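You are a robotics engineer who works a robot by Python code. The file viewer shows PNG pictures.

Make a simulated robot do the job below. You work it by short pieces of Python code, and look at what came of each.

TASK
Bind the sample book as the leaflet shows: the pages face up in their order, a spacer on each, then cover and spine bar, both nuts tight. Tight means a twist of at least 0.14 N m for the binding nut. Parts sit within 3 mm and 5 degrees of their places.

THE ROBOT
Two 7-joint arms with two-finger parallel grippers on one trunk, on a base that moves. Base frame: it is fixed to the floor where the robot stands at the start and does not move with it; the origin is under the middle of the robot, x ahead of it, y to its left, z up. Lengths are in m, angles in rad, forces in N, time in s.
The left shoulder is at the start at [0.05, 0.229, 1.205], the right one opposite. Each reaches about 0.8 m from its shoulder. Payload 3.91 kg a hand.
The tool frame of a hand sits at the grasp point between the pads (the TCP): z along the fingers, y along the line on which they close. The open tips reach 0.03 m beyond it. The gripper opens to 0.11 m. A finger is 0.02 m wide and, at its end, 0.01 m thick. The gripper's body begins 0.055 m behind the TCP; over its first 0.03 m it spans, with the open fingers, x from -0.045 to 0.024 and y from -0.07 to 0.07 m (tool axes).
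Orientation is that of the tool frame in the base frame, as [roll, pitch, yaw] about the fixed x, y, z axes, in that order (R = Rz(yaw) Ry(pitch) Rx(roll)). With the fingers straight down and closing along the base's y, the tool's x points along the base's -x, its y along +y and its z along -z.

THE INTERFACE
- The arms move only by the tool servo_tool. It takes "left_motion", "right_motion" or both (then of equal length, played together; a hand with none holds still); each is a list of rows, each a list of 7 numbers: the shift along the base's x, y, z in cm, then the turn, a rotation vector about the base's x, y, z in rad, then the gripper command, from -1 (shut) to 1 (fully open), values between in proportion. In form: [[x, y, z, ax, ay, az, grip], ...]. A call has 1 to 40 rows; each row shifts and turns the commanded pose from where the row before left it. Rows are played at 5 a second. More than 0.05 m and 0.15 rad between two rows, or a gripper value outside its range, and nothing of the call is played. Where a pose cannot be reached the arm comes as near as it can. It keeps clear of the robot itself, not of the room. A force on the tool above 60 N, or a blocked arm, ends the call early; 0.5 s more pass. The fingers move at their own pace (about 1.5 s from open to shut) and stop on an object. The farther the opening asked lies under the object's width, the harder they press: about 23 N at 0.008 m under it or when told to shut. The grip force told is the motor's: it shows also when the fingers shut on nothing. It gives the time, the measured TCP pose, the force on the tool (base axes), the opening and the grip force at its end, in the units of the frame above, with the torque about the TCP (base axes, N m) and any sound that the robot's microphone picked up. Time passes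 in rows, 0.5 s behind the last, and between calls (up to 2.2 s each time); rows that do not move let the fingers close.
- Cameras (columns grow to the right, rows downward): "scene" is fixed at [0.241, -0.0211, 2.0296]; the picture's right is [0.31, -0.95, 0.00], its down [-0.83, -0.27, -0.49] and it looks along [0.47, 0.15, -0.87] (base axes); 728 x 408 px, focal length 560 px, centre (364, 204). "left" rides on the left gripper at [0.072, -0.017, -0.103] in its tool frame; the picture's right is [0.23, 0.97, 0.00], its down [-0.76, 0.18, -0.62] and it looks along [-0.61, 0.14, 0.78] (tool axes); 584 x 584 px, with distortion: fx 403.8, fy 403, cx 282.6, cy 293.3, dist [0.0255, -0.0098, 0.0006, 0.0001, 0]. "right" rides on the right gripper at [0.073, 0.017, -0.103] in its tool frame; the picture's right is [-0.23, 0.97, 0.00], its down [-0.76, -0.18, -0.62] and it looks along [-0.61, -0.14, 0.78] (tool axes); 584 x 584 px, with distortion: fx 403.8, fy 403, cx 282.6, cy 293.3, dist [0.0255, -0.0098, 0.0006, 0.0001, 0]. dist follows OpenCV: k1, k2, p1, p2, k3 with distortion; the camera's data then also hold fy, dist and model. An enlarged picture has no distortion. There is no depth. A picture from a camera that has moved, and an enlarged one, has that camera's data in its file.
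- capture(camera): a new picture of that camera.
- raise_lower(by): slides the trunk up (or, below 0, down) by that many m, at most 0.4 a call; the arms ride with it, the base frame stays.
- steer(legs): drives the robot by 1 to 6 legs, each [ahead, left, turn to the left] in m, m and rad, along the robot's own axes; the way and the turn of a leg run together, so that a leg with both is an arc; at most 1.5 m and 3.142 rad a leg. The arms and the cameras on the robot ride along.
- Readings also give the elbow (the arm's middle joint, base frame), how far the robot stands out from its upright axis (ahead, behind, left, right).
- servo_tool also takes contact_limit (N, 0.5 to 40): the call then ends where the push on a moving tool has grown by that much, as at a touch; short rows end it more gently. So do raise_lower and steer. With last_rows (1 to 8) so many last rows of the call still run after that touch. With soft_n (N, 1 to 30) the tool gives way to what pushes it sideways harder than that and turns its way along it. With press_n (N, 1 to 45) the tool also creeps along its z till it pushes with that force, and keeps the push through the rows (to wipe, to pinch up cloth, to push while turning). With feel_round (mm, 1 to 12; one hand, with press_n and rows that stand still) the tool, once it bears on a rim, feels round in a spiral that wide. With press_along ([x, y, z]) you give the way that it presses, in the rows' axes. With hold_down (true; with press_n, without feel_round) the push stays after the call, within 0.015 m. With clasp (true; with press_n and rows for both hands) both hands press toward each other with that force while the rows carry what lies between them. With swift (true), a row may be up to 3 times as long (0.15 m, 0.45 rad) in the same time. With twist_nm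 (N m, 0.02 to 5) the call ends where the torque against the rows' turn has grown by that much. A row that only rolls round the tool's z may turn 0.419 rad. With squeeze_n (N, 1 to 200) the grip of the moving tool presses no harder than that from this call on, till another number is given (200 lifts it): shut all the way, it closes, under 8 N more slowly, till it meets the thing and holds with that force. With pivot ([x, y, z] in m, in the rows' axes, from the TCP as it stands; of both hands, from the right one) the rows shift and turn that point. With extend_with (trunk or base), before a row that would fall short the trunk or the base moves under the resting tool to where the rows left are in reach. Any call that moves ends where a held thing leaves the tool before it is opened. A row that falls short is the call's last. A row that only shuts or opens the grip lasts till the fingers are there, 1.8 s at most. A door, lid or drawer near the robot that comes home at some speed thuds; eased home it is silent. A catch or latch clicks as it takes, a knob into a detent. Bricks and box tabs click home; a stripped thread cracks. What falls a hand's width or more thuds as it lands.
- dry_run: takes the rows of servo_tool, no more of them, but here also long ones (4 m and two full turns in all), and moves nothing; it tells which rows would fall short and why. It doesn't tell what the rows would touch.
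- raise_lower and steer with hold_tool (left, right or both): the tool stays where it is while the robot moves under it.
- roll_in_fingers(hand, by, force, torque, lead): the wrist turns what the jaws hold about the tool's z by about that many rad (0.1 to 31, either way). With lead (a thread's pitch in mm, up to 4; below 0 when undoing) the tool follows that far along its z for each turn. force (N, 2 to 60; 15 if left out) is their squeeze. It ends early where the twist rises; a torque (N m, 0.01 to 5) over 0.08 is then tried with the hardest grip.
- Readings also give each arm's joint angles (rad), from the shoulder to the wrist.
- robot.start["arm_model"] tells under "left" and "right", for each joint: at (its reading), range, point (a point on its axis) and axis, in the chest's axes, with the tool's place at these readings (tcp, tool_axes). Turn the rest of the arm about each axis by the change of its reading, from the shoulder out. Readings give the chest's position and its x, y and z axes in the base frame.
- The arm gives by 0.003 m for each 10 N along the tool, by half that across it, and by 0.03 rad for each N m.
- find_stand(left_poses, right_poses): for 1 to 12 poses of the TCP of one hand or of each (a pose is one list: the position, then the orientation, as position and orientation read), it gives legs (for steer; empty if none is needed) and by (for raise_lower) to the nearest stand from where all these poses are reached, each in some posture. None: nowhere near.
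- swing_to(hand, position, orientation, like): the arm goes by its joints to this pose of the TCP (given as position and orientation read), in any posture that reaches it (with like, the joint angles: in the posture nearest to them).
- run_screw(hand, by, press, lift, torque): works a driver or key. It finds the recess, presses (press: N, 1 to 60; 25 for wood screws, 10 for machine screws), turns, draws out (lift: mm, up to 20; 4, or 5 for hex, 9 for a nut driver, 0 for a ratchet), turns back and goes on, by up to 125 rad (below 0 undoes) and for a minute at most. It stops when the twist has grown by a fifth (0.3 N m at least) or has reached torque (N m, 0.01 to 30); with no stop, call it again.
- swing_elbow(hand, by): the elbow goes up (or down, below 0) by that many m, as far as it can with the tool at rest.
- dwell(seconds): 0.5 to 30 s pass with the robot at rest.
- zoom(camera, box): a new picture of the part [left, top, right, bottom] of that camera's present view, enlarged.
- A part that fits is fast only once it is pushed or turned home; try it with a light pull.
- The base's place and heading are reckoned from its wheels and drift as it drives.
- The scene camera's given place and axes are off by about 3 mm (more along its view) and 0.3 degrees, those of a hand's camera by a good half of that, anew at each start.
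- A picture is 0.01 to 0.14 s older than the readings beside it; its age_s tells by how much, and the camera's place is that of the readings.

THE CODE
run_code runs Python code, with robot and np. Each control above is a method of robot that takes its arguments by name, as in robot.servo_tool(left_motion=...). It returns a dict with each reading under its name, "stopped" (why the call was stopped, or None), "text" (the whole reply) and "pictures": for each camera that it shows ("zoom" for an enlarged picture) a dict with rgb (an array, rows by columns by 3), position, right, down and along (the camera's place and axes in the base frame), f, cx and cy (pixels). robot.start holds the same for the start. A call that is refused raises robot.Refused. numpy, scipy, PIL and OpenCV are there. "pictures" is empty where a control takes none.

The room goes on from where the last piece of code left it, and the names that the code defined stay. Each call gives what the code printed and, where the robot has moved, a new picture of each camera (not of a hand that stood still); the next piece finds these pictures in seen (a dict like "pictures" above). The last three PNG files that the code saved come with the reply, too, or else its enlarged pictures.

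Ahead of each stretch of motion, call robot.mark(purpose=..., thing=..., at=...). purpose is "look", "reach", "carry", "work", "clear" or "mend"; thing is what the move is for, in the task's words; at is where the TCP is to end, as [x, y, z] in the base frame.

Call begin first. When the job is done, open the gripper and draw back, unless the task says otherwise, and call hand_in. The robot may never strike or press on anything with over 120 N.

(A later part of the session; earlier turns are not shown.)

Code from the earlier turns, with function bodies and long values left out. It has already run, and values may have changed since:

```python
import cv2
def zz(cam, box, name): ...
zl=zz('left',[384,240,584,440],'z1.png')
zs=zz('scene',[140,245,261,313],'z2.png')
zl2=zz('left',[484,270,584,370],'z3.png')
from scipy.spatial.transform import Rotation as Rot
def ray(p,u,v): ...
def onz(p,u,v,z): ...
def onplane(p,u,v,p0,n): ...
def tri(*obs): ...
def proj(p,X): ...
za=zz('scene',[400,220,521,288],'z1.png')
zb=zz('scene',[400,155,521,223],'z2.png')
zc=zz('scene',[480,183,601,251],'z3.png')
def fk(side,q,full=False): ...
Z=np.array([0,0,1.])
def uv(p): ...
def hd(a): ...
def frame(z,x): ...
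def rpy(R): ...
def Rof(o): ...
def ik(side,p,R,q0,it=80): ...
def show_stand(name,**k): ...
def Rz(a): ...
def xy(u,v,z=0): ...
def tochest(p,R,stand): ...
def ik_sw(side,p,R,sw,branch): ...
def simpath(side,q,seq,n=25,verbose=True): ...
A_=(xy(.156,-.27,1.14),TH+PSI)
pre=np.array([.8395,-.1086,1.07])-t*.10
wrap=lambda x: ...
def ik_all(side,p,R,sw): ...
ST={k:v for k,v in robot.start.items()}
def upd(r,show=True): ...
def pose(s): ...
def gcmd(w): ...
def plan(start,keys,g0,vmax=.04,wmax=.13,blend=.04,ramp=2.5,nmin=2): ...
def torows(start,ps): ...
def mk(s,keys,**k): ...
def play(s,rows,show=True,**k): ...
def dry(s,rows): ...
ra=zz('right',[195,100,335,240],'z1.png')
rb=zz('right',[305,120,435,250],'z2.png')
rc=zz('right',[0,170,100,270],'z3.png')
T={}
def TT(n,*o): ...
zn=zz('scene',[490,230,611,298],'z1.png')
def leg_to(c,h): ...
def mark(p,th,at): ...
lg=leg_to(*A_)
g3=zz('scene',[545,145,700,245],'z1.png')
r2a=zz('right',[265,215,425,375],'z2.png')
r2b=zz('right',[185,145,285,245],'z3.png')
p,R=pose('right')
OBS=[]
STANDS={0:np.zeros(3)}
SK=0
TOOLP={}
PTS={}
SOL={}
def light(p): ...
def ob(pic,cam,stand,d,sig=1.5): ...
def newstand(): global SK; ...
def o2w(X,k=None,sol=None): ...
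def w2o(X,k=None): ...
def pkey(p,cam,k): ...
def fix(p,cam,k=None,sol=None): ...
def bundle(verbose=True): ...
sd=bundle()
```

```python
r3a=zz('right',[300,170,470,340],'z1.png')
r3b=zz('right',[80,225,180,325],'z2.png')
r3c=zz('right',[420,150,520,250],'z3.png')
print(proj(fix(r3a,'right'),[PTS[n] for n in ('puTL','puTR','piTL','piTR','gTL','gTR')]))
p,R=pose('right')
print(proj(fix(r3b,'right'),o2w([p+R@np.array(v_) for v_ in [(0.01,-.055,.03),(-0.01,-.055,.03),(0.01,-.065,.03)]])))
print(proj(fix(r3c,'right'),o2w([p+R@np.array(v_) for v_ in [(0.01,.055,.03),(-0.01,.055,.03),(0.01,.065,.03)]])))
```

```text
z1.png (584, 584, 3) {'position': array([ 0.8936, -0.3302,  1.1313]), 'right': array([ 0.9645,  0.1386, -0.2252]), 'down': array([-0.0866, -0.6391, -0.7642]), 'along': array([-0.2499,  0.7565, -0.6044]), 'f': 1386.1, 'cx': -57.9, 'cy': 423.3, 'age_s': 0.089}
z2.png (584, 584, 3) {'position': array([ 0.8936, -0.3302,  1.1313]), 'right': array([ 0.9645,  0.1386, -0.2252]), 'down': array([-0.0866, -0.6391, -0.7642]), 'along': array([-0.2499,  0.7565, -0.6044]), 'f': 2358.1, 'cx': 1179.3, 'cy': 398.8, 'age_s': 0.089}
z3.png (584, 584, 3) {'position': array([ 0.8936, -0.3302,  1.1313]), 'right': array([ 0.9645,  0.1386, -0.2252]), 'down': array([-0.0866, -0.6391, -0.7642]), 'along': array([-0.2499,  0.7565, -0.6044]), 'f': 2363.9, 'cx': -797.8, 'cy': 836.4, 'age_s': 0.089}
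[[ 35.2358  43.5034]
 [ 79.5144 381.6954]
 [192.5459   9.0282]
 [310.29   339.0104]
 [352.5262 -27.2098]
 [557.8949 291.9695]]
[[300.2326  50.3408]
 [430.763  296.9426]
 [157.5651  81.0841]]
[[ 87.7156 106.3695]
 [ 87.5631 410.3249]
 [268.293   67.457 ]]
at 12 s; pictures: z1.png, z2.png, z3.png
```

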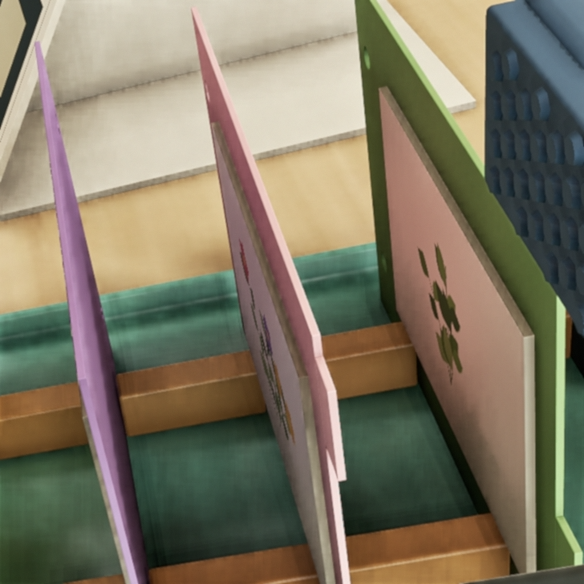

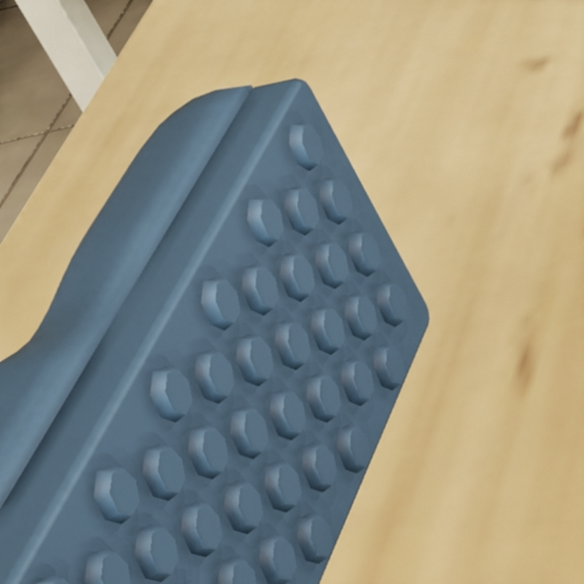

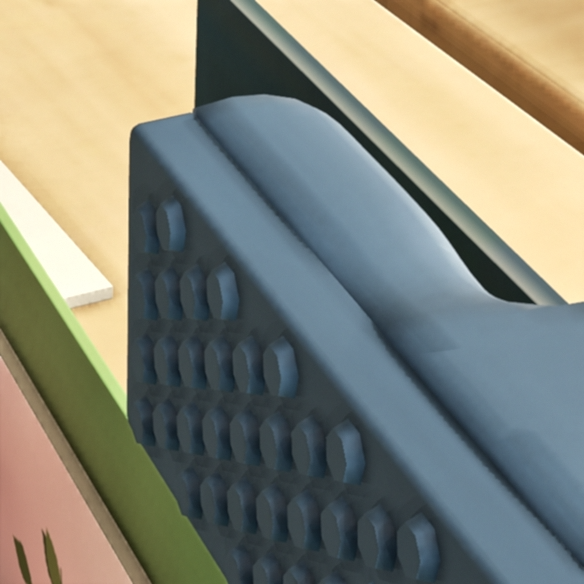

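```python
def totool(pic,cam,side,u,v,zt):
    p,R=pose(side);o,d=ray(fix(pic,cam),u,v);o=R.T@(w2o(o)-p);d=R.T@(Rz(-SOL[('s',SK)][2])@d);return o+d*(zt-o[2])/d[2]
for pic,px in [(r3b,(300,78)),(r3b,(431,323)),(r3c,(131,126)),(r3c,(127,432))]: print(totool(pic,'right','right',*px,.03)*1000)
for n,v_,pic,px in [('k1',(.01,-.0557,.03),r3b,(300,78)),('k2',(-.01,-.0557,.03),r3b,(431,323)),('k3',(.01,.0557,.03),r3c,(131,126)),('k4',(-.01,.0557,.03),r3c,(127,432))]:
    TOOLP[n]=(1,p+R@np.array(v_),.0005);ob(pic,'right',1,{n:px})
ob(r3a,'right',1,{'puTL':(35,42),'puTR':(77,381),'piTL':(191,9),'piTR':(311,338),'gTR':(556,291),'gh1':(367,58)})
sd=bundle()
for pic,px in [(r3b,(300,78)),(r3b,(431,323)),(r3c,(131,126)),(r3c,(127,432))]: print(totool(pic,'right','right',*px,.03)*1000)
for n in ('yTL','yTR','yBR','puTL','puTR','piTL','piTR','Pn','Pf','bNR'): print(n,PTS[n],w2o(PTS[n]),sd[n]*1000)
def pageframe(pre_):
    A=w2o(PTS[pre_+'TR']);B=w2o(PTS[pre_+'TL']);tt=B-A;tt[2]=0;tt/=np.linalg.norm(tt);return A,tt,np.cross(tt,Z)
A,tt,aa=pageframe('pu');print(np.degrees(np.arctan2(tt[1],tt[0])))
Rg=frame(tt,Z)
DEPTH=.024;DROP=.030
pg=A+tt*(DEPTH-.03)-Z*DROP-aa*.0002
pa=pg-tt*.045
rows=mk('right',[(pa,Rg,gcmd(.026))],vmax=.025)
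dry('right',rows);print(pg,pa)
```

```text
[  8.1235 -55.935   30.    ]
[-12.0873 -55.9205  30.    ]
[ 8.241  57.4356 30.    ]
[-12.1268  57.4195  30.    ]
rms 0.2396800258734586
('c', 'scene') [-1.57  0.69 -0.47  2.25 -2.32  5.07] +- [2.14 2.41 2.17 2.16 1.82 2.05]
('c', 'left') [-0.59 -0.22 -0.37  0.77 -0.22  0.45] +- [1.54 1.44 1.42 2.55 2.7  2.49]
('c', 'right') [-1.29 -1.8   2.11  2.4  -0.74 -0.33] +- [0.5  0.43 0.66 1.34 1.76 1.57]
('s', 1) [-5.17  5.07 15.47] +- [2.05 1.62 2.33]
[  9.8672 -55.8735  30.    ]
[-10.0513 -55.8533  30.    ]
[10.0125 55.8739 30.    ]
[-10.0532  55.8564  30.    ]
yTL [0.7762 0.0457 0.9741] [0.7857 0.0318 0.9741] [1.8822 1.8236 0.8659]
yTR [ 0.8014 -0.1118  0.9745] [ 0.8084 -0.1261  0.9745] [1.8956 1.5979 1.0038]
yBR [ 0.8043 -0.1112  0.8655] [ 0.8113 -0.1255  0.8655] [2.0552 1.6533 1.2939]
puTL [0.8196 0.0524 0.9739] [0.8292 0.0378 0.9739] [1.9566 1.871  0.8121]
puTR [ 0.8446 -0.1051  0.974 ] [ 0.8517 -0.12    0.974 ] [1.9442 1.6616 0.7727]
piTL [0.863  0.0596 0.9737] [0.8726 0.0444 0.9737] [2.0465 1.9231 0.838 ]
piTR [ 0.8877 -0.0981  0.9739] [ 0.8949 -0.1137  0.9739] [2.0331 1.7158 0.824 ]
Pn [0.5285 0.5466 0.8923] [0.5457 0.5365 0.8923] [2.0496 3.0201 1.5619]
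Pf [0.5959 0.5543 0.8924] [0.6132 0.5431 0.8924] [2.1746 3.0596 1.574 ]
bNR [0.5256 0.381  0.8626] [0.5402 0.3709 0.8626] [1.8402 2.5177 1.453 ]
98.11028891598572
8 rows: every row is in reach
[ 0.8523 -0.126   0.944 ] [ 0.8587 -0.1705  0.944 ]
at 12 s; pictures: scene
```

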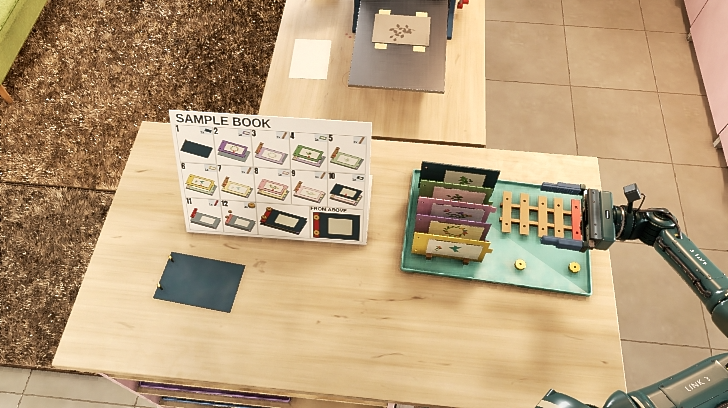

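```python
mark('reach','purple page',pg)
rows=mk('right',[(pa,Rg,gcmd(.026))],vmax=.022)
r=play('right',rows)
print(pose('right')[0]-pa,Rot.from_matrix(pose('right')[1]@Rg.T).as_rotvec())
r4=zz('right',[230,60,450,280],'z1.png')
print(proj(fix(r4,'right'),[PTS[n] for n in ('puTL','puTR','piTL','piTR')]))
```

```text
t 14.4 stopped: None | base [0.2122, -0.2391, 1.061] chest z 1.1301
  left [0.2326, 0.1765, 1.0293] [3.14, -0.001, -2.079] F [-0.1, -0.2, -0.1] M [0.02, 0.01, -0.03] w 0.11 g 0.2 q [1.436, 0.843, -1.096, 2.108, -1.454, 1.937, -1.874] el [-0.0435, 0.2125, 1.1101]
  right [0.8592, -0.1708, 0.9437] [0.504, -1.564, -1.928] F [0.1, 0.0, 0.5] M [0.02, 0.0, 0.02] w 0.0259 g 0.0 q [1.328, 1.749, -2.039, 1.431, 0.534, 1.175, -2.339] el [0.6932, -0.4893, 1.1307]
  > right joints allow a turn about the tool's z of: [5.411, -0.698]
[ 0.0005 -0.0003 -0.0003] [ 0.0064 -0.0024  0.0052]
z1.png (584, 584, 3) {'position': array([ 0.8907, -0.2713,  1.0156]), 'right': array([ 0.9643,  0.1419, -0.2234]), 'down': array([-0.0841, -0.6363, -0.7668]), 'along': array([-0.251 ,  0.7582, -0.6017]), 'f': 1075.3, 'cx': 139.9, 'cy': 618.9, 'age_s': 0.083}
[[121.7907   0.6544]
 [100.1133 189.4424]
 [293.8505 -43.6927]
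 [422.2819 113.4412]]
at 14 s; pictures: scene, right, z1.png
```

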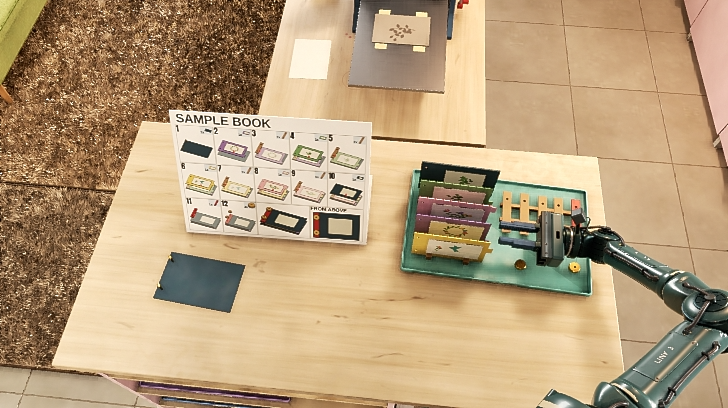

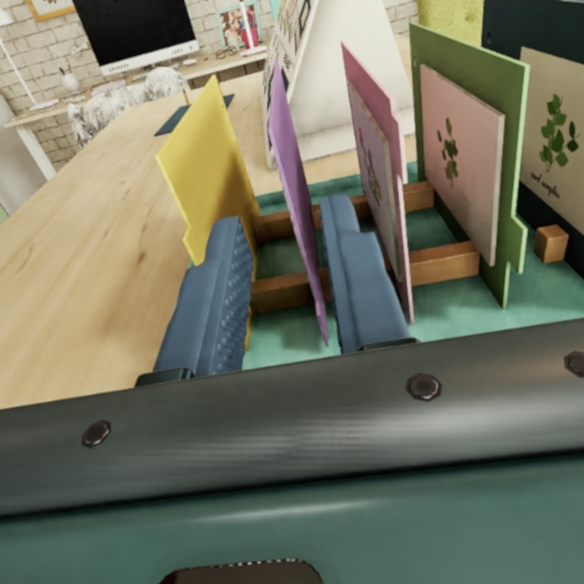

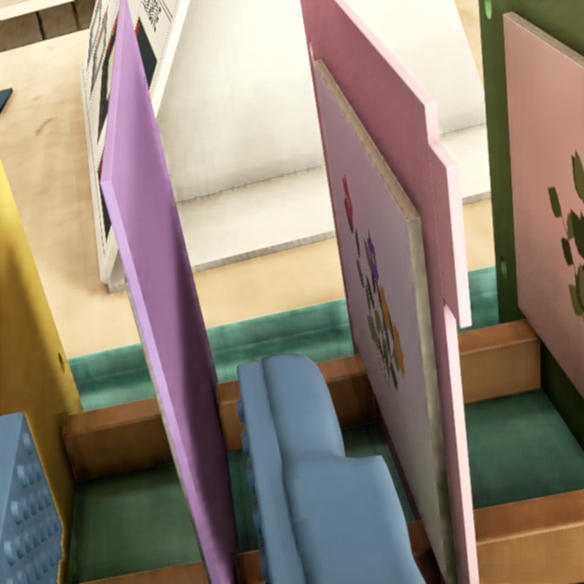

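```python
ob(r4,'right',1,{'puTR':(100,181),'piTR':(425,106),'gh1':(488,8)})
sd=bundle(False)
A,tt,aa=pageframe('pu');Rg=frame(tt,Z);pg=A+tt*(DEPTH-.03)-Z*DROP-aa*.0002;print(pg)
mark('reach','purple page',pg)
rows=mk('right',[(pg,Rg,gcmd(.018))],vmax=.015)+[[0,0,0,0,0,0,-1]]
r=play('right',rows)
r5=zz('right',[200,40,420,260],'z1.png')
s5=zz('scene',[400,170,560,275],'z2.png')
```

```text
rms 0.2576278108600697
('s', 1) [-5.92  5.03 15.66] +- [1.97 1.59 2.28]
[ 0.8524 -0.1265  0.9448]
t 16.4 stopped: None | base [0.2122, -0.2391, 1.061] chest z 1.1301
  left [0.2319, 0.1775, 1.0305] [3.14, -0.001, -2.079] F [-0.5, 0.2, 0.6] M [0.0, -0.02, -0.03] w 0.11 g 0.0 q [1.436, 0.843, -1.096, 2.108, -1.454, 1.937, -1.874] el [-0.0435, 0.2125, 1.1101]
  right [0.8531, -0.1265, 0.946] [-2.571, -1.566, 1.142] F [2.3, -0.1, 0.6] M [0.01, -0.14, 0.09] w 0.0025 g 23.1 q [1.337, 1.695, -1.998, 1.491, 0.552, 1.045, -2.344] el [0.7031, -0.4769, 1.1254]
  > right joints allow a turn about the tool's z of: [5.411, -0.698]
z1.png (584, 584, 3) {'position': array([ 0.8838, -0.2265,  1.0188]), 'right': array([ 0.9641,  0.1344, -0.2289]), 'down': array([-0.0901, -0.6456, -0.7584]), 'along': array([-0.2497,  0.7518, -0.6103]), 'f': 1074.1, 'cx': 219.5, 'cy': 671.2, 'age_s': 0.084}
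z2.png (408, 728, 3) {'position': array([ 0.241 , -0.0211,  2.0296]), 'right': array([ 0.3087, -0.9512,  0.    ]), 'down': array([-0.8279, -0.2687, -0.4923]), 'along': array([ 0.4683,  0.152 , -0.8704]), 'f': 2177.9, 'cx': -86.7, 'cy': 132.1, 'age_s': 0.073}
at 17 s; pictures: scene, right, z1.png, z2.png
```

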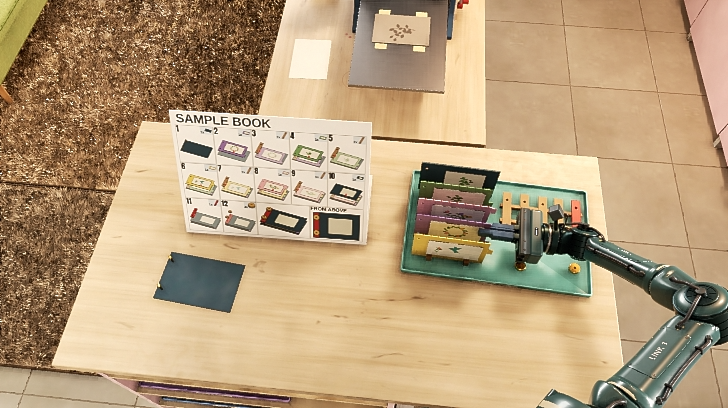

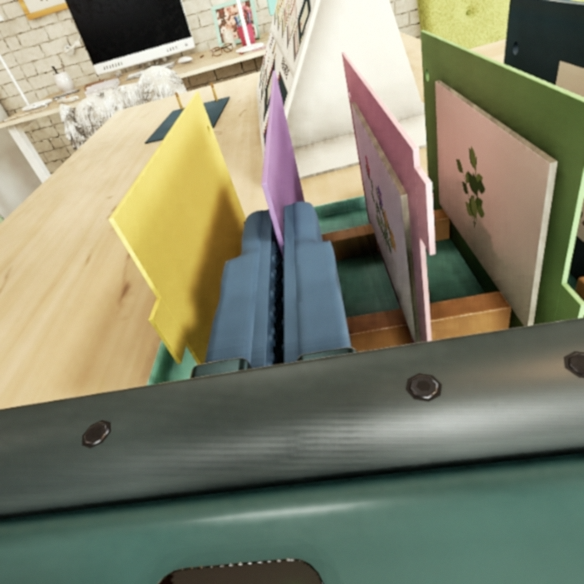

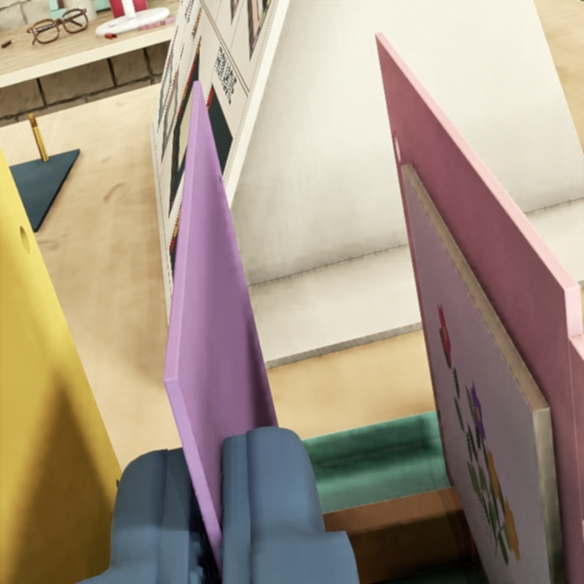

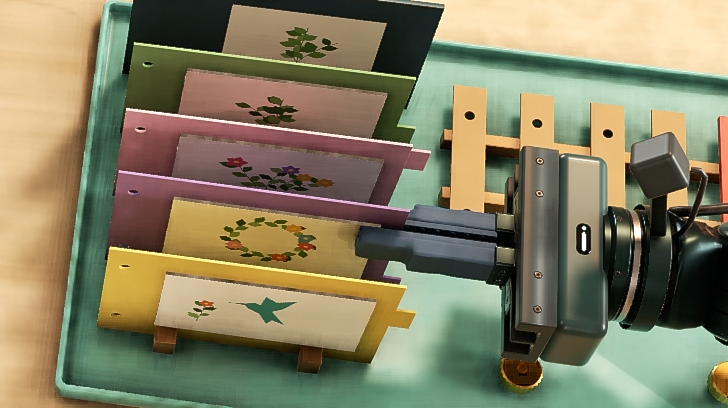

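```python
p,R=pose('right');print('err',p-pg,Rot.from_matrix(R@Rg.T).as_rotvec())
def posts():
    Pn,Pf=w2o(PTS['Pn']),w2o(PTS['Pf']);e=Pf-Pn;e[2]=0;e/=np.linalg.norm(e);return (Pn+Pf)/2,e,np.cross(Z,e)
def Rpage(heading,pitch,roll):
    h=hd(heading);z=h*np.cos(np.radians(pitch))-Z*np.sin(np.radians(pitch));R=frame(z,Z)
    return R@Rz(np.radians(roll))
M,e,n_=posts();hdg=np.degrees(np.arctan2(n_[1],n_[0]))
TILT=11
Rh=Rpage(hdg,TILT,90);print(Rh)
HOLE=np.array([-.025,.001,.155])
ph=M+Z*.022-Rh@HOLE;print(ph,uv(ph))
def oxy(u,v,z): return w2o(xy(u,v,z))
def carry_keys(p,R,ph,Rh):
    return [(p+Z*.14,R,-1),(oxy(.69,-.21,1.085),Rpage(97,8,25),-1),(oxy(.655,.06,1.03),Rpage(96,17,72),-1),(ph+Z*.03,Rh,-1),(ph,Rh,-1)]
rowsR=mk('right',carry_keys(p,R,ph,Rh));dry('right',rowsR)
def leftview(M,heading=35,el=32,dist=.35,off=22):
    h=hd(heading);C=M-dist*(h*np.cos(np.radians(el))-Z*np.sin(np.radians(el)))
    z=h*np.cos(np.radians(el+off))-Z*np.sin(np.radians(el+off));R=frame(z,-h)
    return C-R@np.array([.072,-.017,-.103]),R
pl,Rl=leftview(M);print(pl)
dry('left',mk('left',[(pl,Rl,1)]))
def standnow(): x,y,h=ST['robot x, y, heading'];return (np.array([x,y,ST['chest position'][2]]),h)
psp=w2o((PTS['s1f']+PTS['s1n'])/2);Rsp=frame(-Z,aa)
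after=[(ph-Rh[:,2]*.05,Rh,0),(oxy(.66,.08,1.06),Rpage(96,35,90),0),(oxy(.78,-.22,1.08),Rpage(98,75,90),0),(psp+Z*.15,Rsp,0),(psp+Z*.03,Rsp,0)]
ks=carry_keys(p,R,ph,Rh)+after
st=pose('right');dry('right',torows(st,ks))
simpath('right',ST['right_joint angles'],[(str(i),tochest(k[0],k[1],standnow())) for i,k in enumerate(ks)]);
```

```text
err [ 0.0007 -0.      0.0012] [-0.0044  0.002   0.0001]
[[ 0.9953  0.0185 -0.095 ]
 [ 0.0968 -0.1899  0.977 ]
 [ 0.     -0.9816 -0.1908]]
[0.6196 0.3895 0.9455] [0.6884 0.2486 0.9455]
23 rows: every row is in reach
[0.4245 0.4502 1.0374]
11 rows: left hand would fall short: row 11 (row 11: joint 7 at its end (1 is at the shoulder); short by 0.003 m and 0.0 rad; another posture of the arm reaches the last pose; with extend_with the robot looks for a place from which the rows are in reach)
10 rows: every row is in reach
0          [ 1.36  1.87 -1.57  1.64  0.21  0.9  -1.82] err 0.0001 elbow dz min -0.002 margin 0.58 dq 0.02
1          [ 1.17  1.98 -1.35  2.18  0.19  0.42 -1.36] err 0.0001 elbow dz min 0.017 margin 0.34 dq 0.03
2          [-1.12  2.22  0.85  1.9  -0.29 -0.26  0.21] err 0.0036 elbow dz min 0.030 margin 0.03 dq 0.36
3          [-1.12  2.54  0.76  1.26 -0.88 -0.46  1.43] err 0.2835 elbow dz min 0.078 margin 0.03 dq 0.11
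4          [-1.12  2.54  0.71  1.27 -0.88 -0.54  1.44] err 0.3105 elbow dz min 0.100 margin 0.03 dq 0.00
5          [-1.12  2.54  0.69  1.39 -0.88 -0.55  1.41] err 0.2274 elbow dz min 0.100 margin 0.03 dq 0.01
6          [-0.74  2.54  0.47  1.74 -0.57  0.05  1.27] err 0.0301 elbow dz min 0.104 margin 0.03 dq 0.05
7          [-0.23  2.25  0.04  1.6  -0.74  1.14  0.91] err 0.0000 elbow dz min 0.181 margin 0.05 dq 0.05
8          [-0.56  2.19  0.03  1.09 -0.8   1.34  0.54] err 0.0001 elbow dz min 0.143 margin 0.32 dq 0.03
9          [-0.82  2.12  0.08  1.13 -0.8   1.08  0.55] err 0.0000 elbow dz min 0.097 margin 0.33 dq 0.02
at 17 s; pictures: scene
```

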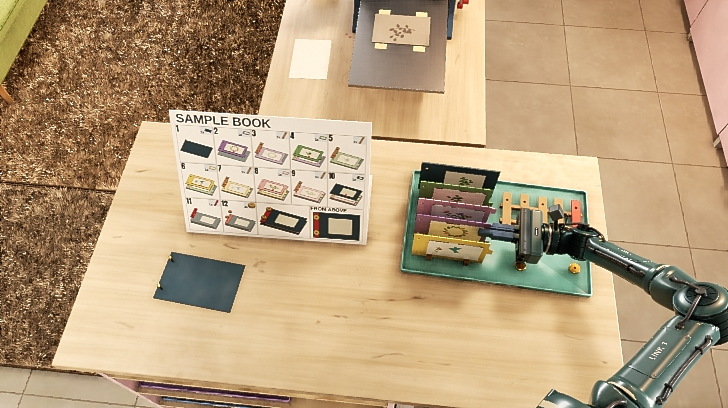

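```python
pl,Rl=leftview(M,heading=41,dist=.34)
rowsL=mk('left',[(pl,Rl,1)],vmax=.025)
dl=dry('left',rowsL)
Rrel=Rot.from_rotvec([0,-.005,.003]).as_matrix()@R
ks=[(p+[.0003,0,.004],Rrel,-1),(p+[.0003,0,.14],Rrel,-1)]+carry_keys(p,R,ph,Rh)[1:]
rowsR=mk('right',ks,vmax=.035,ramp=4)
print(np.round(rowsR[:6],3))
rowsL=[[0,0,0,0,0,0,1]]*(len(rowsR)-len(rowsL))+rowsL
d=robot.dry_run(left_motion=rowsL,right_motion=rowsR);print(len(rowsR),d['text'])
if 'every row' in d['text']:
    mark('carry','purple page',ph)
    r=upd(robot.servo_tool(left_motion=rowsL,right_motion=rowsR))
    print(pose('right')[0]-ph,Rot.from_matrix(pose('right')[1]@Rh.T).as_rotvec())
```

```text
16 rows: every row is in reach
[[ 0.022  0.     0.432 -0.    -0.004  0.002 -1.   ]
 [ 0.005  0.     1.298 -0.    -0.001  0.    -1.   ]
 [ 0.     0.     2.164  0.     0.     0.    -1.   ]
 [ 0.003  0.     3.03   0.    -0.001  0.    -1.   ]
 [-0.039  0.017  3.419 -0.001  0.001 -0.    -1.   ]
 [-0.917  0.402  2.454 -0.014  0.03  -0.004 -1.   ]]
27 every row is in reach
t 24.3 stopped: None | base [0.2122, -0.2391, 1.061] chest z 1.133
  left [0.442, 0.4388, 1.0304] [-3.14, 0.63, -2.426] F [0.3, 0.3, -0.2] M [-0.01, 0.01, 0.01] w 0.11 g 0.1 q [1.546, 0.377, -1.321, 1.011, -1.89, 1.154, -2.854] el [0.097, 0.2204, 1.1285]
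  right [0.6194, 0.3896, 0.9432] [-1.763, -0.003, 0.098] F [0.7, 0.1, 0.5] M [-0.03, -0.02, -0.04] w 0.0026 g 22.8 q [0.974, 0.162, -0.738, 0.887, 1.251, -0.323, -2.161] el [0.5997, -0.0934, 0.9719]
  > left joints allow a turn about the tool's z of: [0.175, -6.283]
  > right joints allow a turn about the tool's z of: [4.189, -5.585]
[-0.0002  0.0001 -0.0023] [ 0.0001 -0.003   0.0011]
at 24 s; pictures: scene, right, left
```

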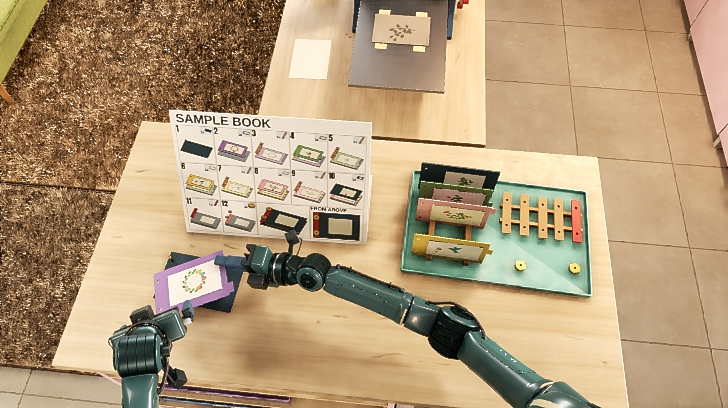

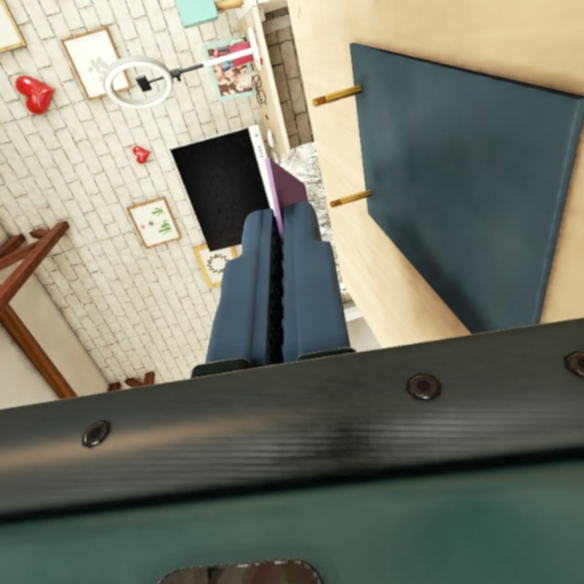

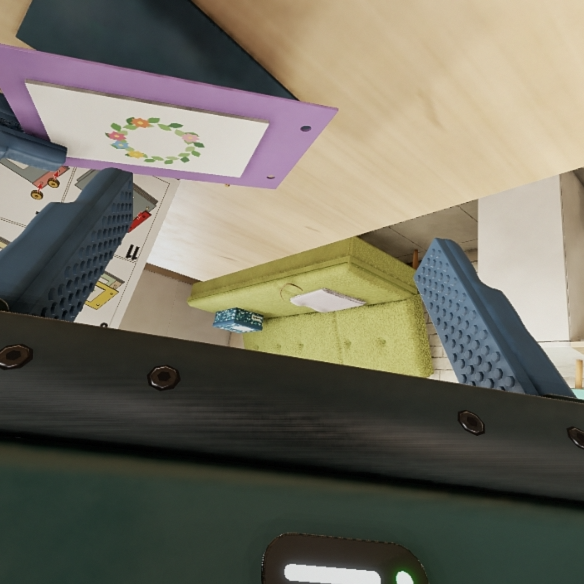

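```python
s6=zz('scene',[140,243,261,318],'z1.png')
l6=zz('left',[225,85,345,205],'z2.png')
r6=zz('right',[255,75,395,225],'z3.png')
```

```text
z1.png (408, 728, 3) {'position': array([ 0.241 , -0.0211,  2.0296]), 'right': array([ 0.3087, -0.9512,  0.    ]), 'down': array([-0.8279, -0.2687, -0.4923]), 'along': array([ 0.4683,  0.152 , -0.8704]), 'f': 3049.0, 'cx': 1253.4, 'cy': -212.2, 'age_s': 0.079}
z2.png (584, 584, 3) {'position': array([0.3622, 0.3478, 1.0721]), 'right': array([-0.776 ,  0.6158, -0.1365]), 'down': array([0.0703, 0.2995, 0.9515]), 'along': array([ 0.6268,  0.7288, -0.2756]), 'f': 1967.2, 'cx': 280.2, 'cy': 1012.8, 'age_s': 0.066}
z3.png (584, 584, 3) {'position': array([0.7022, 0.2918, 0.9464]), 'right': array([-0.2043, -0.2072, -0.9567]), 'down': array([-0.7029, -0.6491,  0.2908]), 'along': array([-0.6813,  0.732 , -0.0131]), 'f': 1580.7, 'cx': 126.5, 'cy': 851.3, 'age_s': 0.091}
at 24 s; pictures: z1.png, z2.png, z3.png
```

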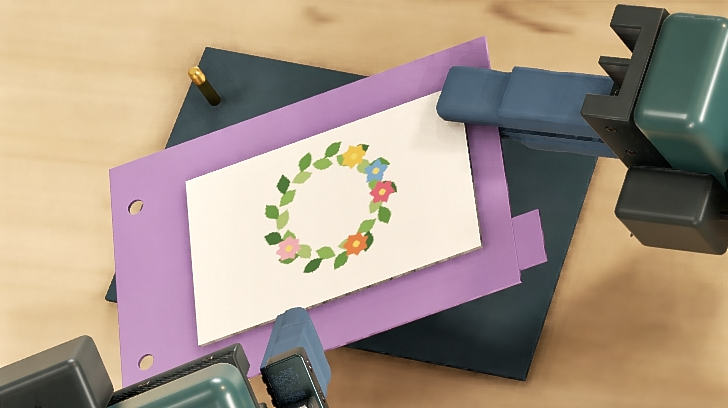

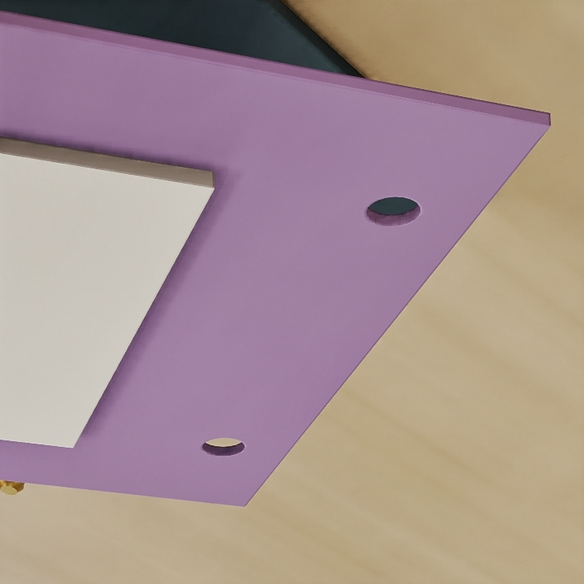

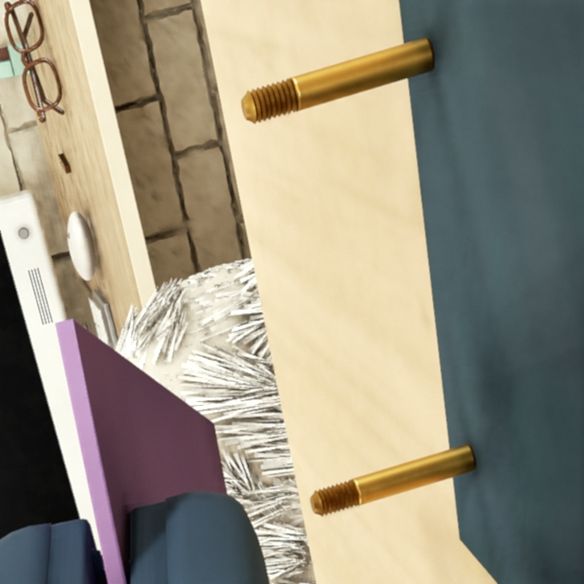

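```python
s6b=zz('scene',[395,150,600,300],'z1.png')
l6b=zz('left',[0,30,170,200],'z2.png')
s6c=zz('scene',[205,220,345,300],'z3.png')
print(proj(fix(s6b,'scene'),[PTS[n] for n in ('yTL','yTR','piTL','piTR','gTL','gTR','cTL','cTR','s1n','n1')]))
```

```text
z1.png (408, 728, 3) {'position': array([ 0.241 , -0.0211,  2.0296]), 'right': array([ 0.3087, -0.9512,  0.    ]), 'down': array([-0.8279, -0.2687, -0.4923]), 'along': array([ 0.4683,  0.152 , -0.8704]), 'f': 1524.5, 'cx': 0.9, 'cy': 146.9, 'age_s': 0.079}
z2.png (584, 584, 3) {'position': array([0.3622, 0.3478, 1.0721]), 'right': array([-0.776 ,  0.6158, -0.1365]), 'down': array([0.0703, 0.2995, 0.9515]), 'along': array([ 0.6268,  0.7288, -0.2756]), 'f': 1396.3, 'cx': 968.5, 'cy': 904.2, 'age_s': 0.066}
z3.png (408, 728, 3) {'position': array([ 0.241 , -0.0211,  2.0296]), 'right': array([ 0.3087, -0.9512,  0.    ]), 'down': array([-0.8279, -0.2687, -0.4923]), 'along': array([ 0.4683,  0.152 , -0.8704]), 'f': 2858.5, 'cx': 817.9, 'cy': -81.6, 'age_s': 0.079}
[[138.338  224.4962]
 [345.8425 252.1078]
 [150.0098 127.8224]
 [350.3454 153.885 ]
 [155.4901  81.9954]
 [352.5866 106.9506]
 [158.2845  31.6858]
 [372.728   57.9754]
 [388.5758 201.2357]
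 [427.1112 310.0294]]
at 24 s; pictures: z1.png, z2.png, z3.png
```

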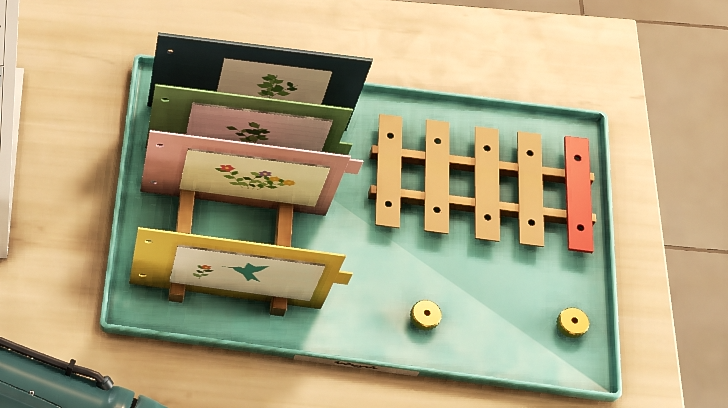

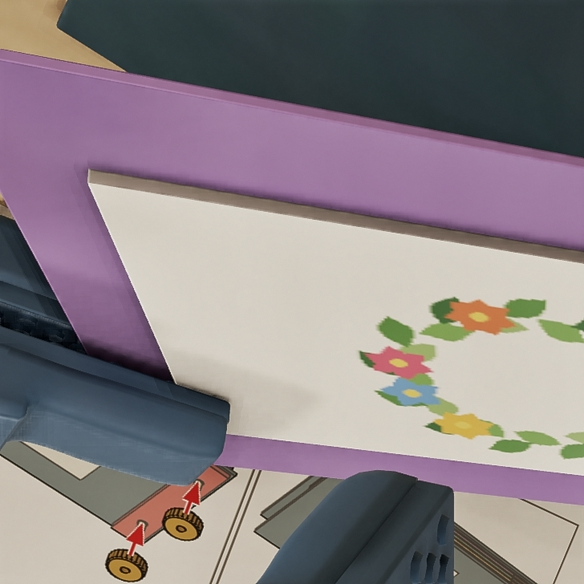

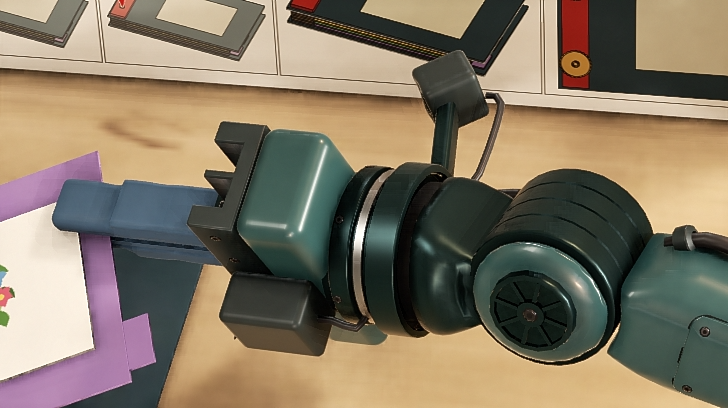

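```python
ob(s6,'scene',0,{'a_hf':(136,207),'a_hn':(146,362),'a_TL':(109,170),'a_TR':(485,37),'a_pTL':(186,181),'a_pBL':(198,345),'a_pBR':(481,245),'Pf':(195,72)},1.0)
ob(l6,'left',1,{'a_hn':(394,212),'a_hf':(223,447),'a_TL':(245,506),'a_pBL':(213,187),'a_pTL':(75,447),'Pf':(9,489)})
ob(l6b,'left',1,{'a_pBR':(88,183),'bFR':(57,27)})
ob(r6,'right',1,{'a_TR':(57,323),'Pf':(243,108),'Pn':(311,503)})
r6b=zz('right',[330,30,584,284],'z1.png')
print(proj(fix(r6b,'right'),[PTS[n] for n in ('bNL','bFL','bFR')]))
sd=bundle()
p,R=pose('right')
for n in ('a_hf','a_hn','a_TL','a_TR','a_pTL','a_pBL','a_pBR','Pn','Pf','bFR','bNR'): print(n,w2o(PTS[n]),R.T@(w2o(PTS[n])-p)*1000,sd[n]*1000)
print(np.linalg.norm(PTS['a_hf']-PTS['a_hn']),np.linalg.norm(PTS['Pf']-PTS['Pn']))
```

```text
z1.png (584, 584, 3) {'position': array([0.7022, 0.2918, 0.9464]), 'right': array([-0.2043, -0.2072, -0.9567]), 'down': array([-0.7029, -0.6491,  0.2908]), 'along': array([-0.6813,  0.732 , -0.0131]), 'f': 934.2, 'cx': -107.4, 'cy': 605.6, 'age_s': 0.091}
[[ 91.7192 423.9366]
 [ 48.3836  34.2641]
 [583.3837 172.2319]]
rms 0.2705391056624833
('c', 'scene') [-0.36  0.25 -1.57  2.5  -3.07  6.64] +- [1.94 2.29 1.67 2.02 1.58 1.62]
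('c', 'left') [-1.86 -0.33 -0.62 -0.2   1.3   1.81] +- [1.33 0.94 0.77 2.13 1.83 1.94]
('c', 'right') [-1.19 -1.42  2.42  3.71 -0.56 -0.07] +- [0.37 0.37 0.59 0.93 1.04 1.2 ]
('s', 1) [-4.98  4.92 14.91] +- [1.66 1.19 1.75]
a_hf [0.5483 0.5302 0.9114] [-57.0875   2.9627 150.2373] [1.2499 2.2947 0.8486]
a_hn [0.4909 0.4946 0.9171] [-117.6817    2.9274  119.8834] [1.181  2.1958 1.0189]
a_TL [0.5605 0.5495 0.9076] [-43.0905   3.3164 168.6645] [1.2734 2.357  0.85  ]
a_TR [0.6459 0.418  0.9381] [29.1626  0.1615 26.2004] [1.1963 2.0532 0.4348]
a_pTL [0.5623 0.5138 0.9169] [-44.7295   1.0004 131.8519] [1.2574 2.2452 0.8071]
a_pBL [0.5015 0.4755 0.9232] [-108.9395    0.7898   99.0264] [1.1849 2.1227 0.9631]
a_pBR [0.5629 0.3806 0.9459] [-57.1285  -2.1506  -3.8769] [1.1969 1.9231 0.8306]
Pn [0.546  0.5374 0.893 ] [-58.7606  19.6331 161.0307] [1.1863 2.2218 0.5723]
Pf [0.6135 0.5439 0.8932] [  9.1027  19.7095 160.8527] [1.2819 2.3534 0.5552]
bFR [0.6524 0.3832 0.8632] [32.0211 80.4138  5.9148] [1.2408 2.0426 0.6844]
bNR [0.5404 0.3719 0.8631] [-80.5767  80.3066   5.5164] [1.1472 2.0073 0.7443]
0.06777178309433426 0.06786356690912287
at 24 s; pictures: z1.png
```

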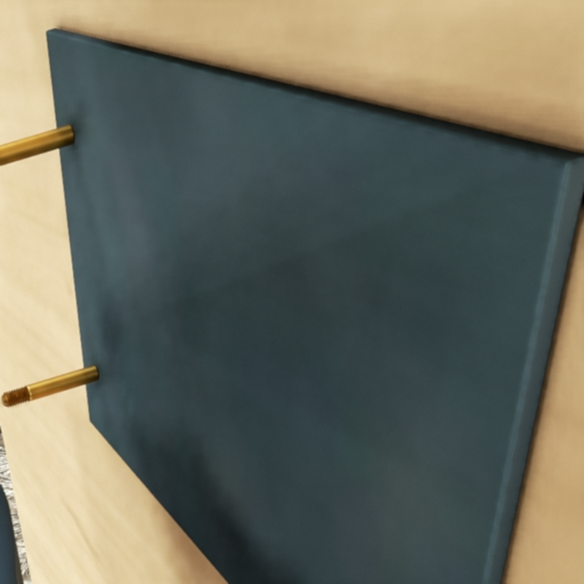

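```python
def intool(n,side='right'):
    p,R=pose(side);return R.T@(w2o(PTS[n])-p)
hf,hn=intool('a_hf'),intool('a_hn')
npg=np.array([0,-1,0.])+np.array([-.448,0,.894])*.021
def page_target(hf,hn,npg,gap,tilt):
    M,e,n_=posts();th=np.radians(tilt)
    ex=(hf-hn)/np.linalg.norm(hf-hn);Ft=frame(ex,npg);Fw=frame(e,Z*np.cos(th)+n_*np.sin(th))
    R=Fw@Ft.T;return M+Z*gap-R@((hf+hn)/2),R
def lowest(p,R,w=.0):
    pts=[(x,y,z) for x in (-.024,.024) for y in (-.058,.058) for z in (-.055,-.095)]+[(x,s*(w/2+.011),.03) for x in(-.01,.01) for s in(-1,1)]+[(x,s*(w/2+.019),.0) for x in(-.01,.01) for s in(-1,1)]
    return min((p+R@np.array(v_))[2] for v_ in pts)
p1,R1_=page_target(hf,hn,npg,.0065,12);print(p1,R1_,lowest(p1-Z*.014,R1_))
rows=mk('right',[(p1+Z*.013,R1_,-1),(p1,R1_,-1)],vmax=.02,wmax=.08,blend=.008)
d=dry('right',rows)
if 'every row' in d['text']:
    mark('carry','purple page',p1)
    r=play('right',rows)
    print(pose('right')[0]-p1,Rot.from_matrix(pose('right')[1]@R1_.T).as_rotvec())
    s7=zz('scene',[130,240,251,308],'z1.png')
    l7=zz('left',[185,95,285,195],'z2.png')
    r7=zz('right',[240,75,380,225],'z3.png')
```

```text
[0.6122 0.3865 0.9324] [[ 0.9319  0.0183  0.3624]
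 [-0.3529 -0.1864  0.9169]
 [ 0.0844 -0.9823 -0.1673]] 0.8686296651933821
9 rows: every row is in reach
t 26.6 stopped: None | base [0.2122, -0.2391, 1.061] chest z 1.1332
  left [0.4422, 0.4387, 1.0305] [-3.14, 0.63, -2.426] F [0.2, 0.2, 0.5] M [0.0, 0.01, 0.0] w 0.11 g 0.0 q [1.546, 0.375, -1.321, 1.011, -1.89, 1.154, -2.854] el [0.098, 0.2195, 1.1281]
  right [0.613, 0.3863, 0.9325] [-1.742, -0.078, -0.364] F [0.0, 0.5, -1.4] M [-0.01, -0.02, 0.04] w 0.0026 g 23.2 q [0.744, -0.236, -0.187, 1.0, -0.447, -0.403, -1.25] el [0.4785, -0.079, 0.9241]
  > right joints allow a turn about the tool's z of: [0.349, -3.84]
[ 0.0008 -0.0002  0.0001] [-0.0001  0.0069 -0.0022]
z1.png (408, 728, 3) {'position': array([ 0.241 , -0.0211,  2.0296]), 'right': array([ 0.3087, -0.9512,  0.    ]), 'down': array([-0.8279, -0.2687, -0.4923]), 'along': array([ 0.4683,  0.152 , -0.8704]), 'f': 3362.9, 'cx': 1405.0, 'cy': -216.0, 'age_s': 0.08}
z2.png (584, 584, 3) {'position': array([0.3625, 0.3477, 1.0722]), 'right': array([-0.7759,  0.6159, -0.1362]), 'down': array([0.0706, 0.2994, 0.9516]), 'along': array([ 0.6268,  0.7287, -0.2758]), 'f': 2363.9, 'cx': 569.9, 'cy': 1158.4, 'age_s': 0.067}
z3.png (584, 584, 3) {'position': array([0.6444, 0.263 , 0.9396]), 'right': array([-0.1994, -0.1   , -0.9748]), 'down': array([-0.9375, -0.27  ,  0.2195]), 'along': array([-0.2851,  0.9577, -0.04  ]), 'f': 1580.7, 'cx': 185.0, 'cy': 851.3, 'age_s': 0.092}
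at 27 s; pictures: scene, right, z1.png, z2.png, z3.png
```

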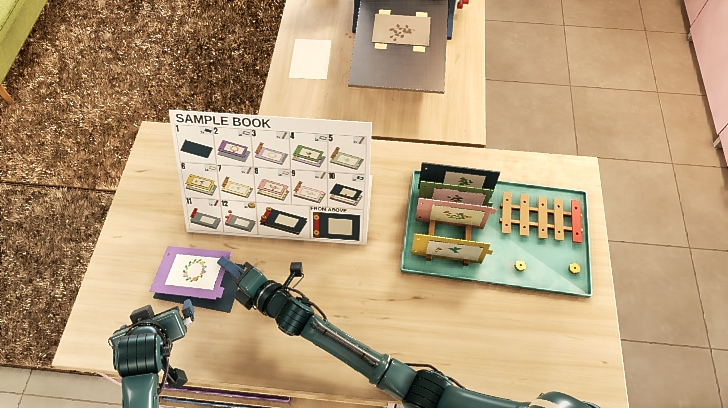

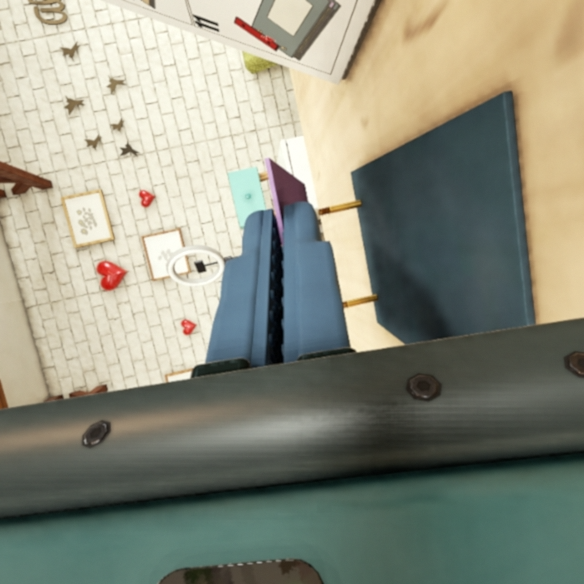

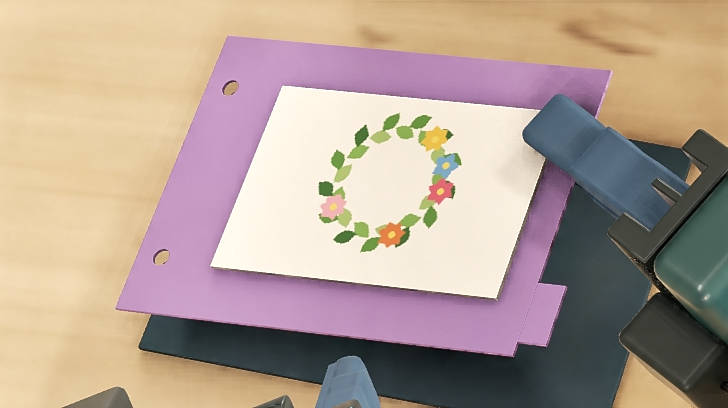

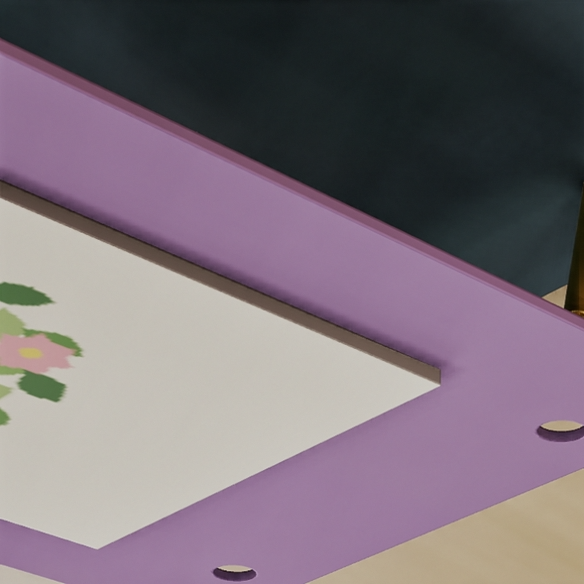

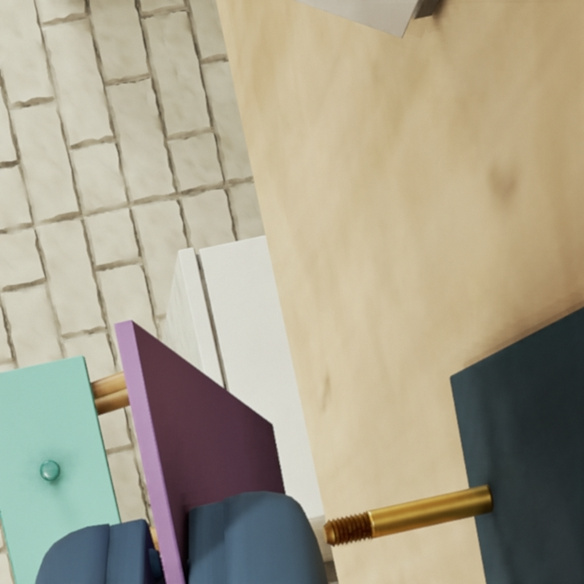

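```python
mark('carry','purple page',pose('right')[0])
r=upd(robot.swing_elbow(hand='right',by=.17))
print(pose('right')[0]-p1,Rot.from_matrix(pose('right')[1]@R1_.T).as_rotvec())
s7=zz('scene',[130,240,251,308],'z1.png')
l7=zz('left',[212,108,310,206],'z2.png')
r7=zz('right',[285,150,425,350],'z3.png')
```

```text
t 29.3 stopped: None | base [0.2122, -0.2391, 1.061] chest z 1.1325
  left [0.4421, 0.4388, 1.0304] [-3.14, 0.63, -2.426] F [-0.7, 0.0, 0.4] M [0.0, -0.01, -0.02] w 0.11 g 0.1 q [1.546, 0.375, -1.321, 1.011, -1.89, 1.155, -2.854] el [0.1011, 0.2184, 1.131]
  right [0.6133, 0.3862, 0.9326] [-1.742, -0.078, -0.364] F [-0.5, -0.3, -0.9] M [-0.08, -0.02, 0.02] w 0.0026 g 22.8 q [1.459, 0.152, -2.004, 1.002, -0.093, -0.724, 0.391] el [0.6141, -0.0533, 1.0901]
[ 0.0011 -0.0003  0.0002] [-0.0001  0.0069 -0.0022]
z1.png (408, 728, 3) {'position': array([ 0.241 , -0.0211,  2.0296]), 'right': array([ 0.3087, -0.9512,  0.    ]), 'down': array([-0.8279, -0.2687, -0.4923]), 'along': array([ 0.4683,  0.152 , -0.8704]), 'f': 3362.9, 'cx': 1405.0, 'cy': -216.0, 'age_s': 0.078}
z2.png (584, 584, 3) {'position': array([0.3623, 0.3478, 1.072 ]), 'right': array([-0.7761,  0.6158, -0.1361]), 'down': array([0.0708, 0.2995, 0.9515]), 'along': array([ 0.6266,  0.7288, -0.276 ]), 'f': 2407.9, 'cx': 420.5, 'cy': 1103.7, 'age_s': 0.065}
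z3.png (584, 584, 3) {'position': array([0.6447, 0.2629, 0.9398]), 'right': array([-0.1985, -0.1   , -0.975 ]), 'down': array([-0.9379, -0.2693,  0.2185]), 'along': array([-0.2845,  0.9579, -0.0404]), 'f': 1179.0, 'cx': 81.1, 'cy': 418.1, 'age_s': 0.089}
at 29 s; pictures: scene, z1.png, z2.png, z3.png
```

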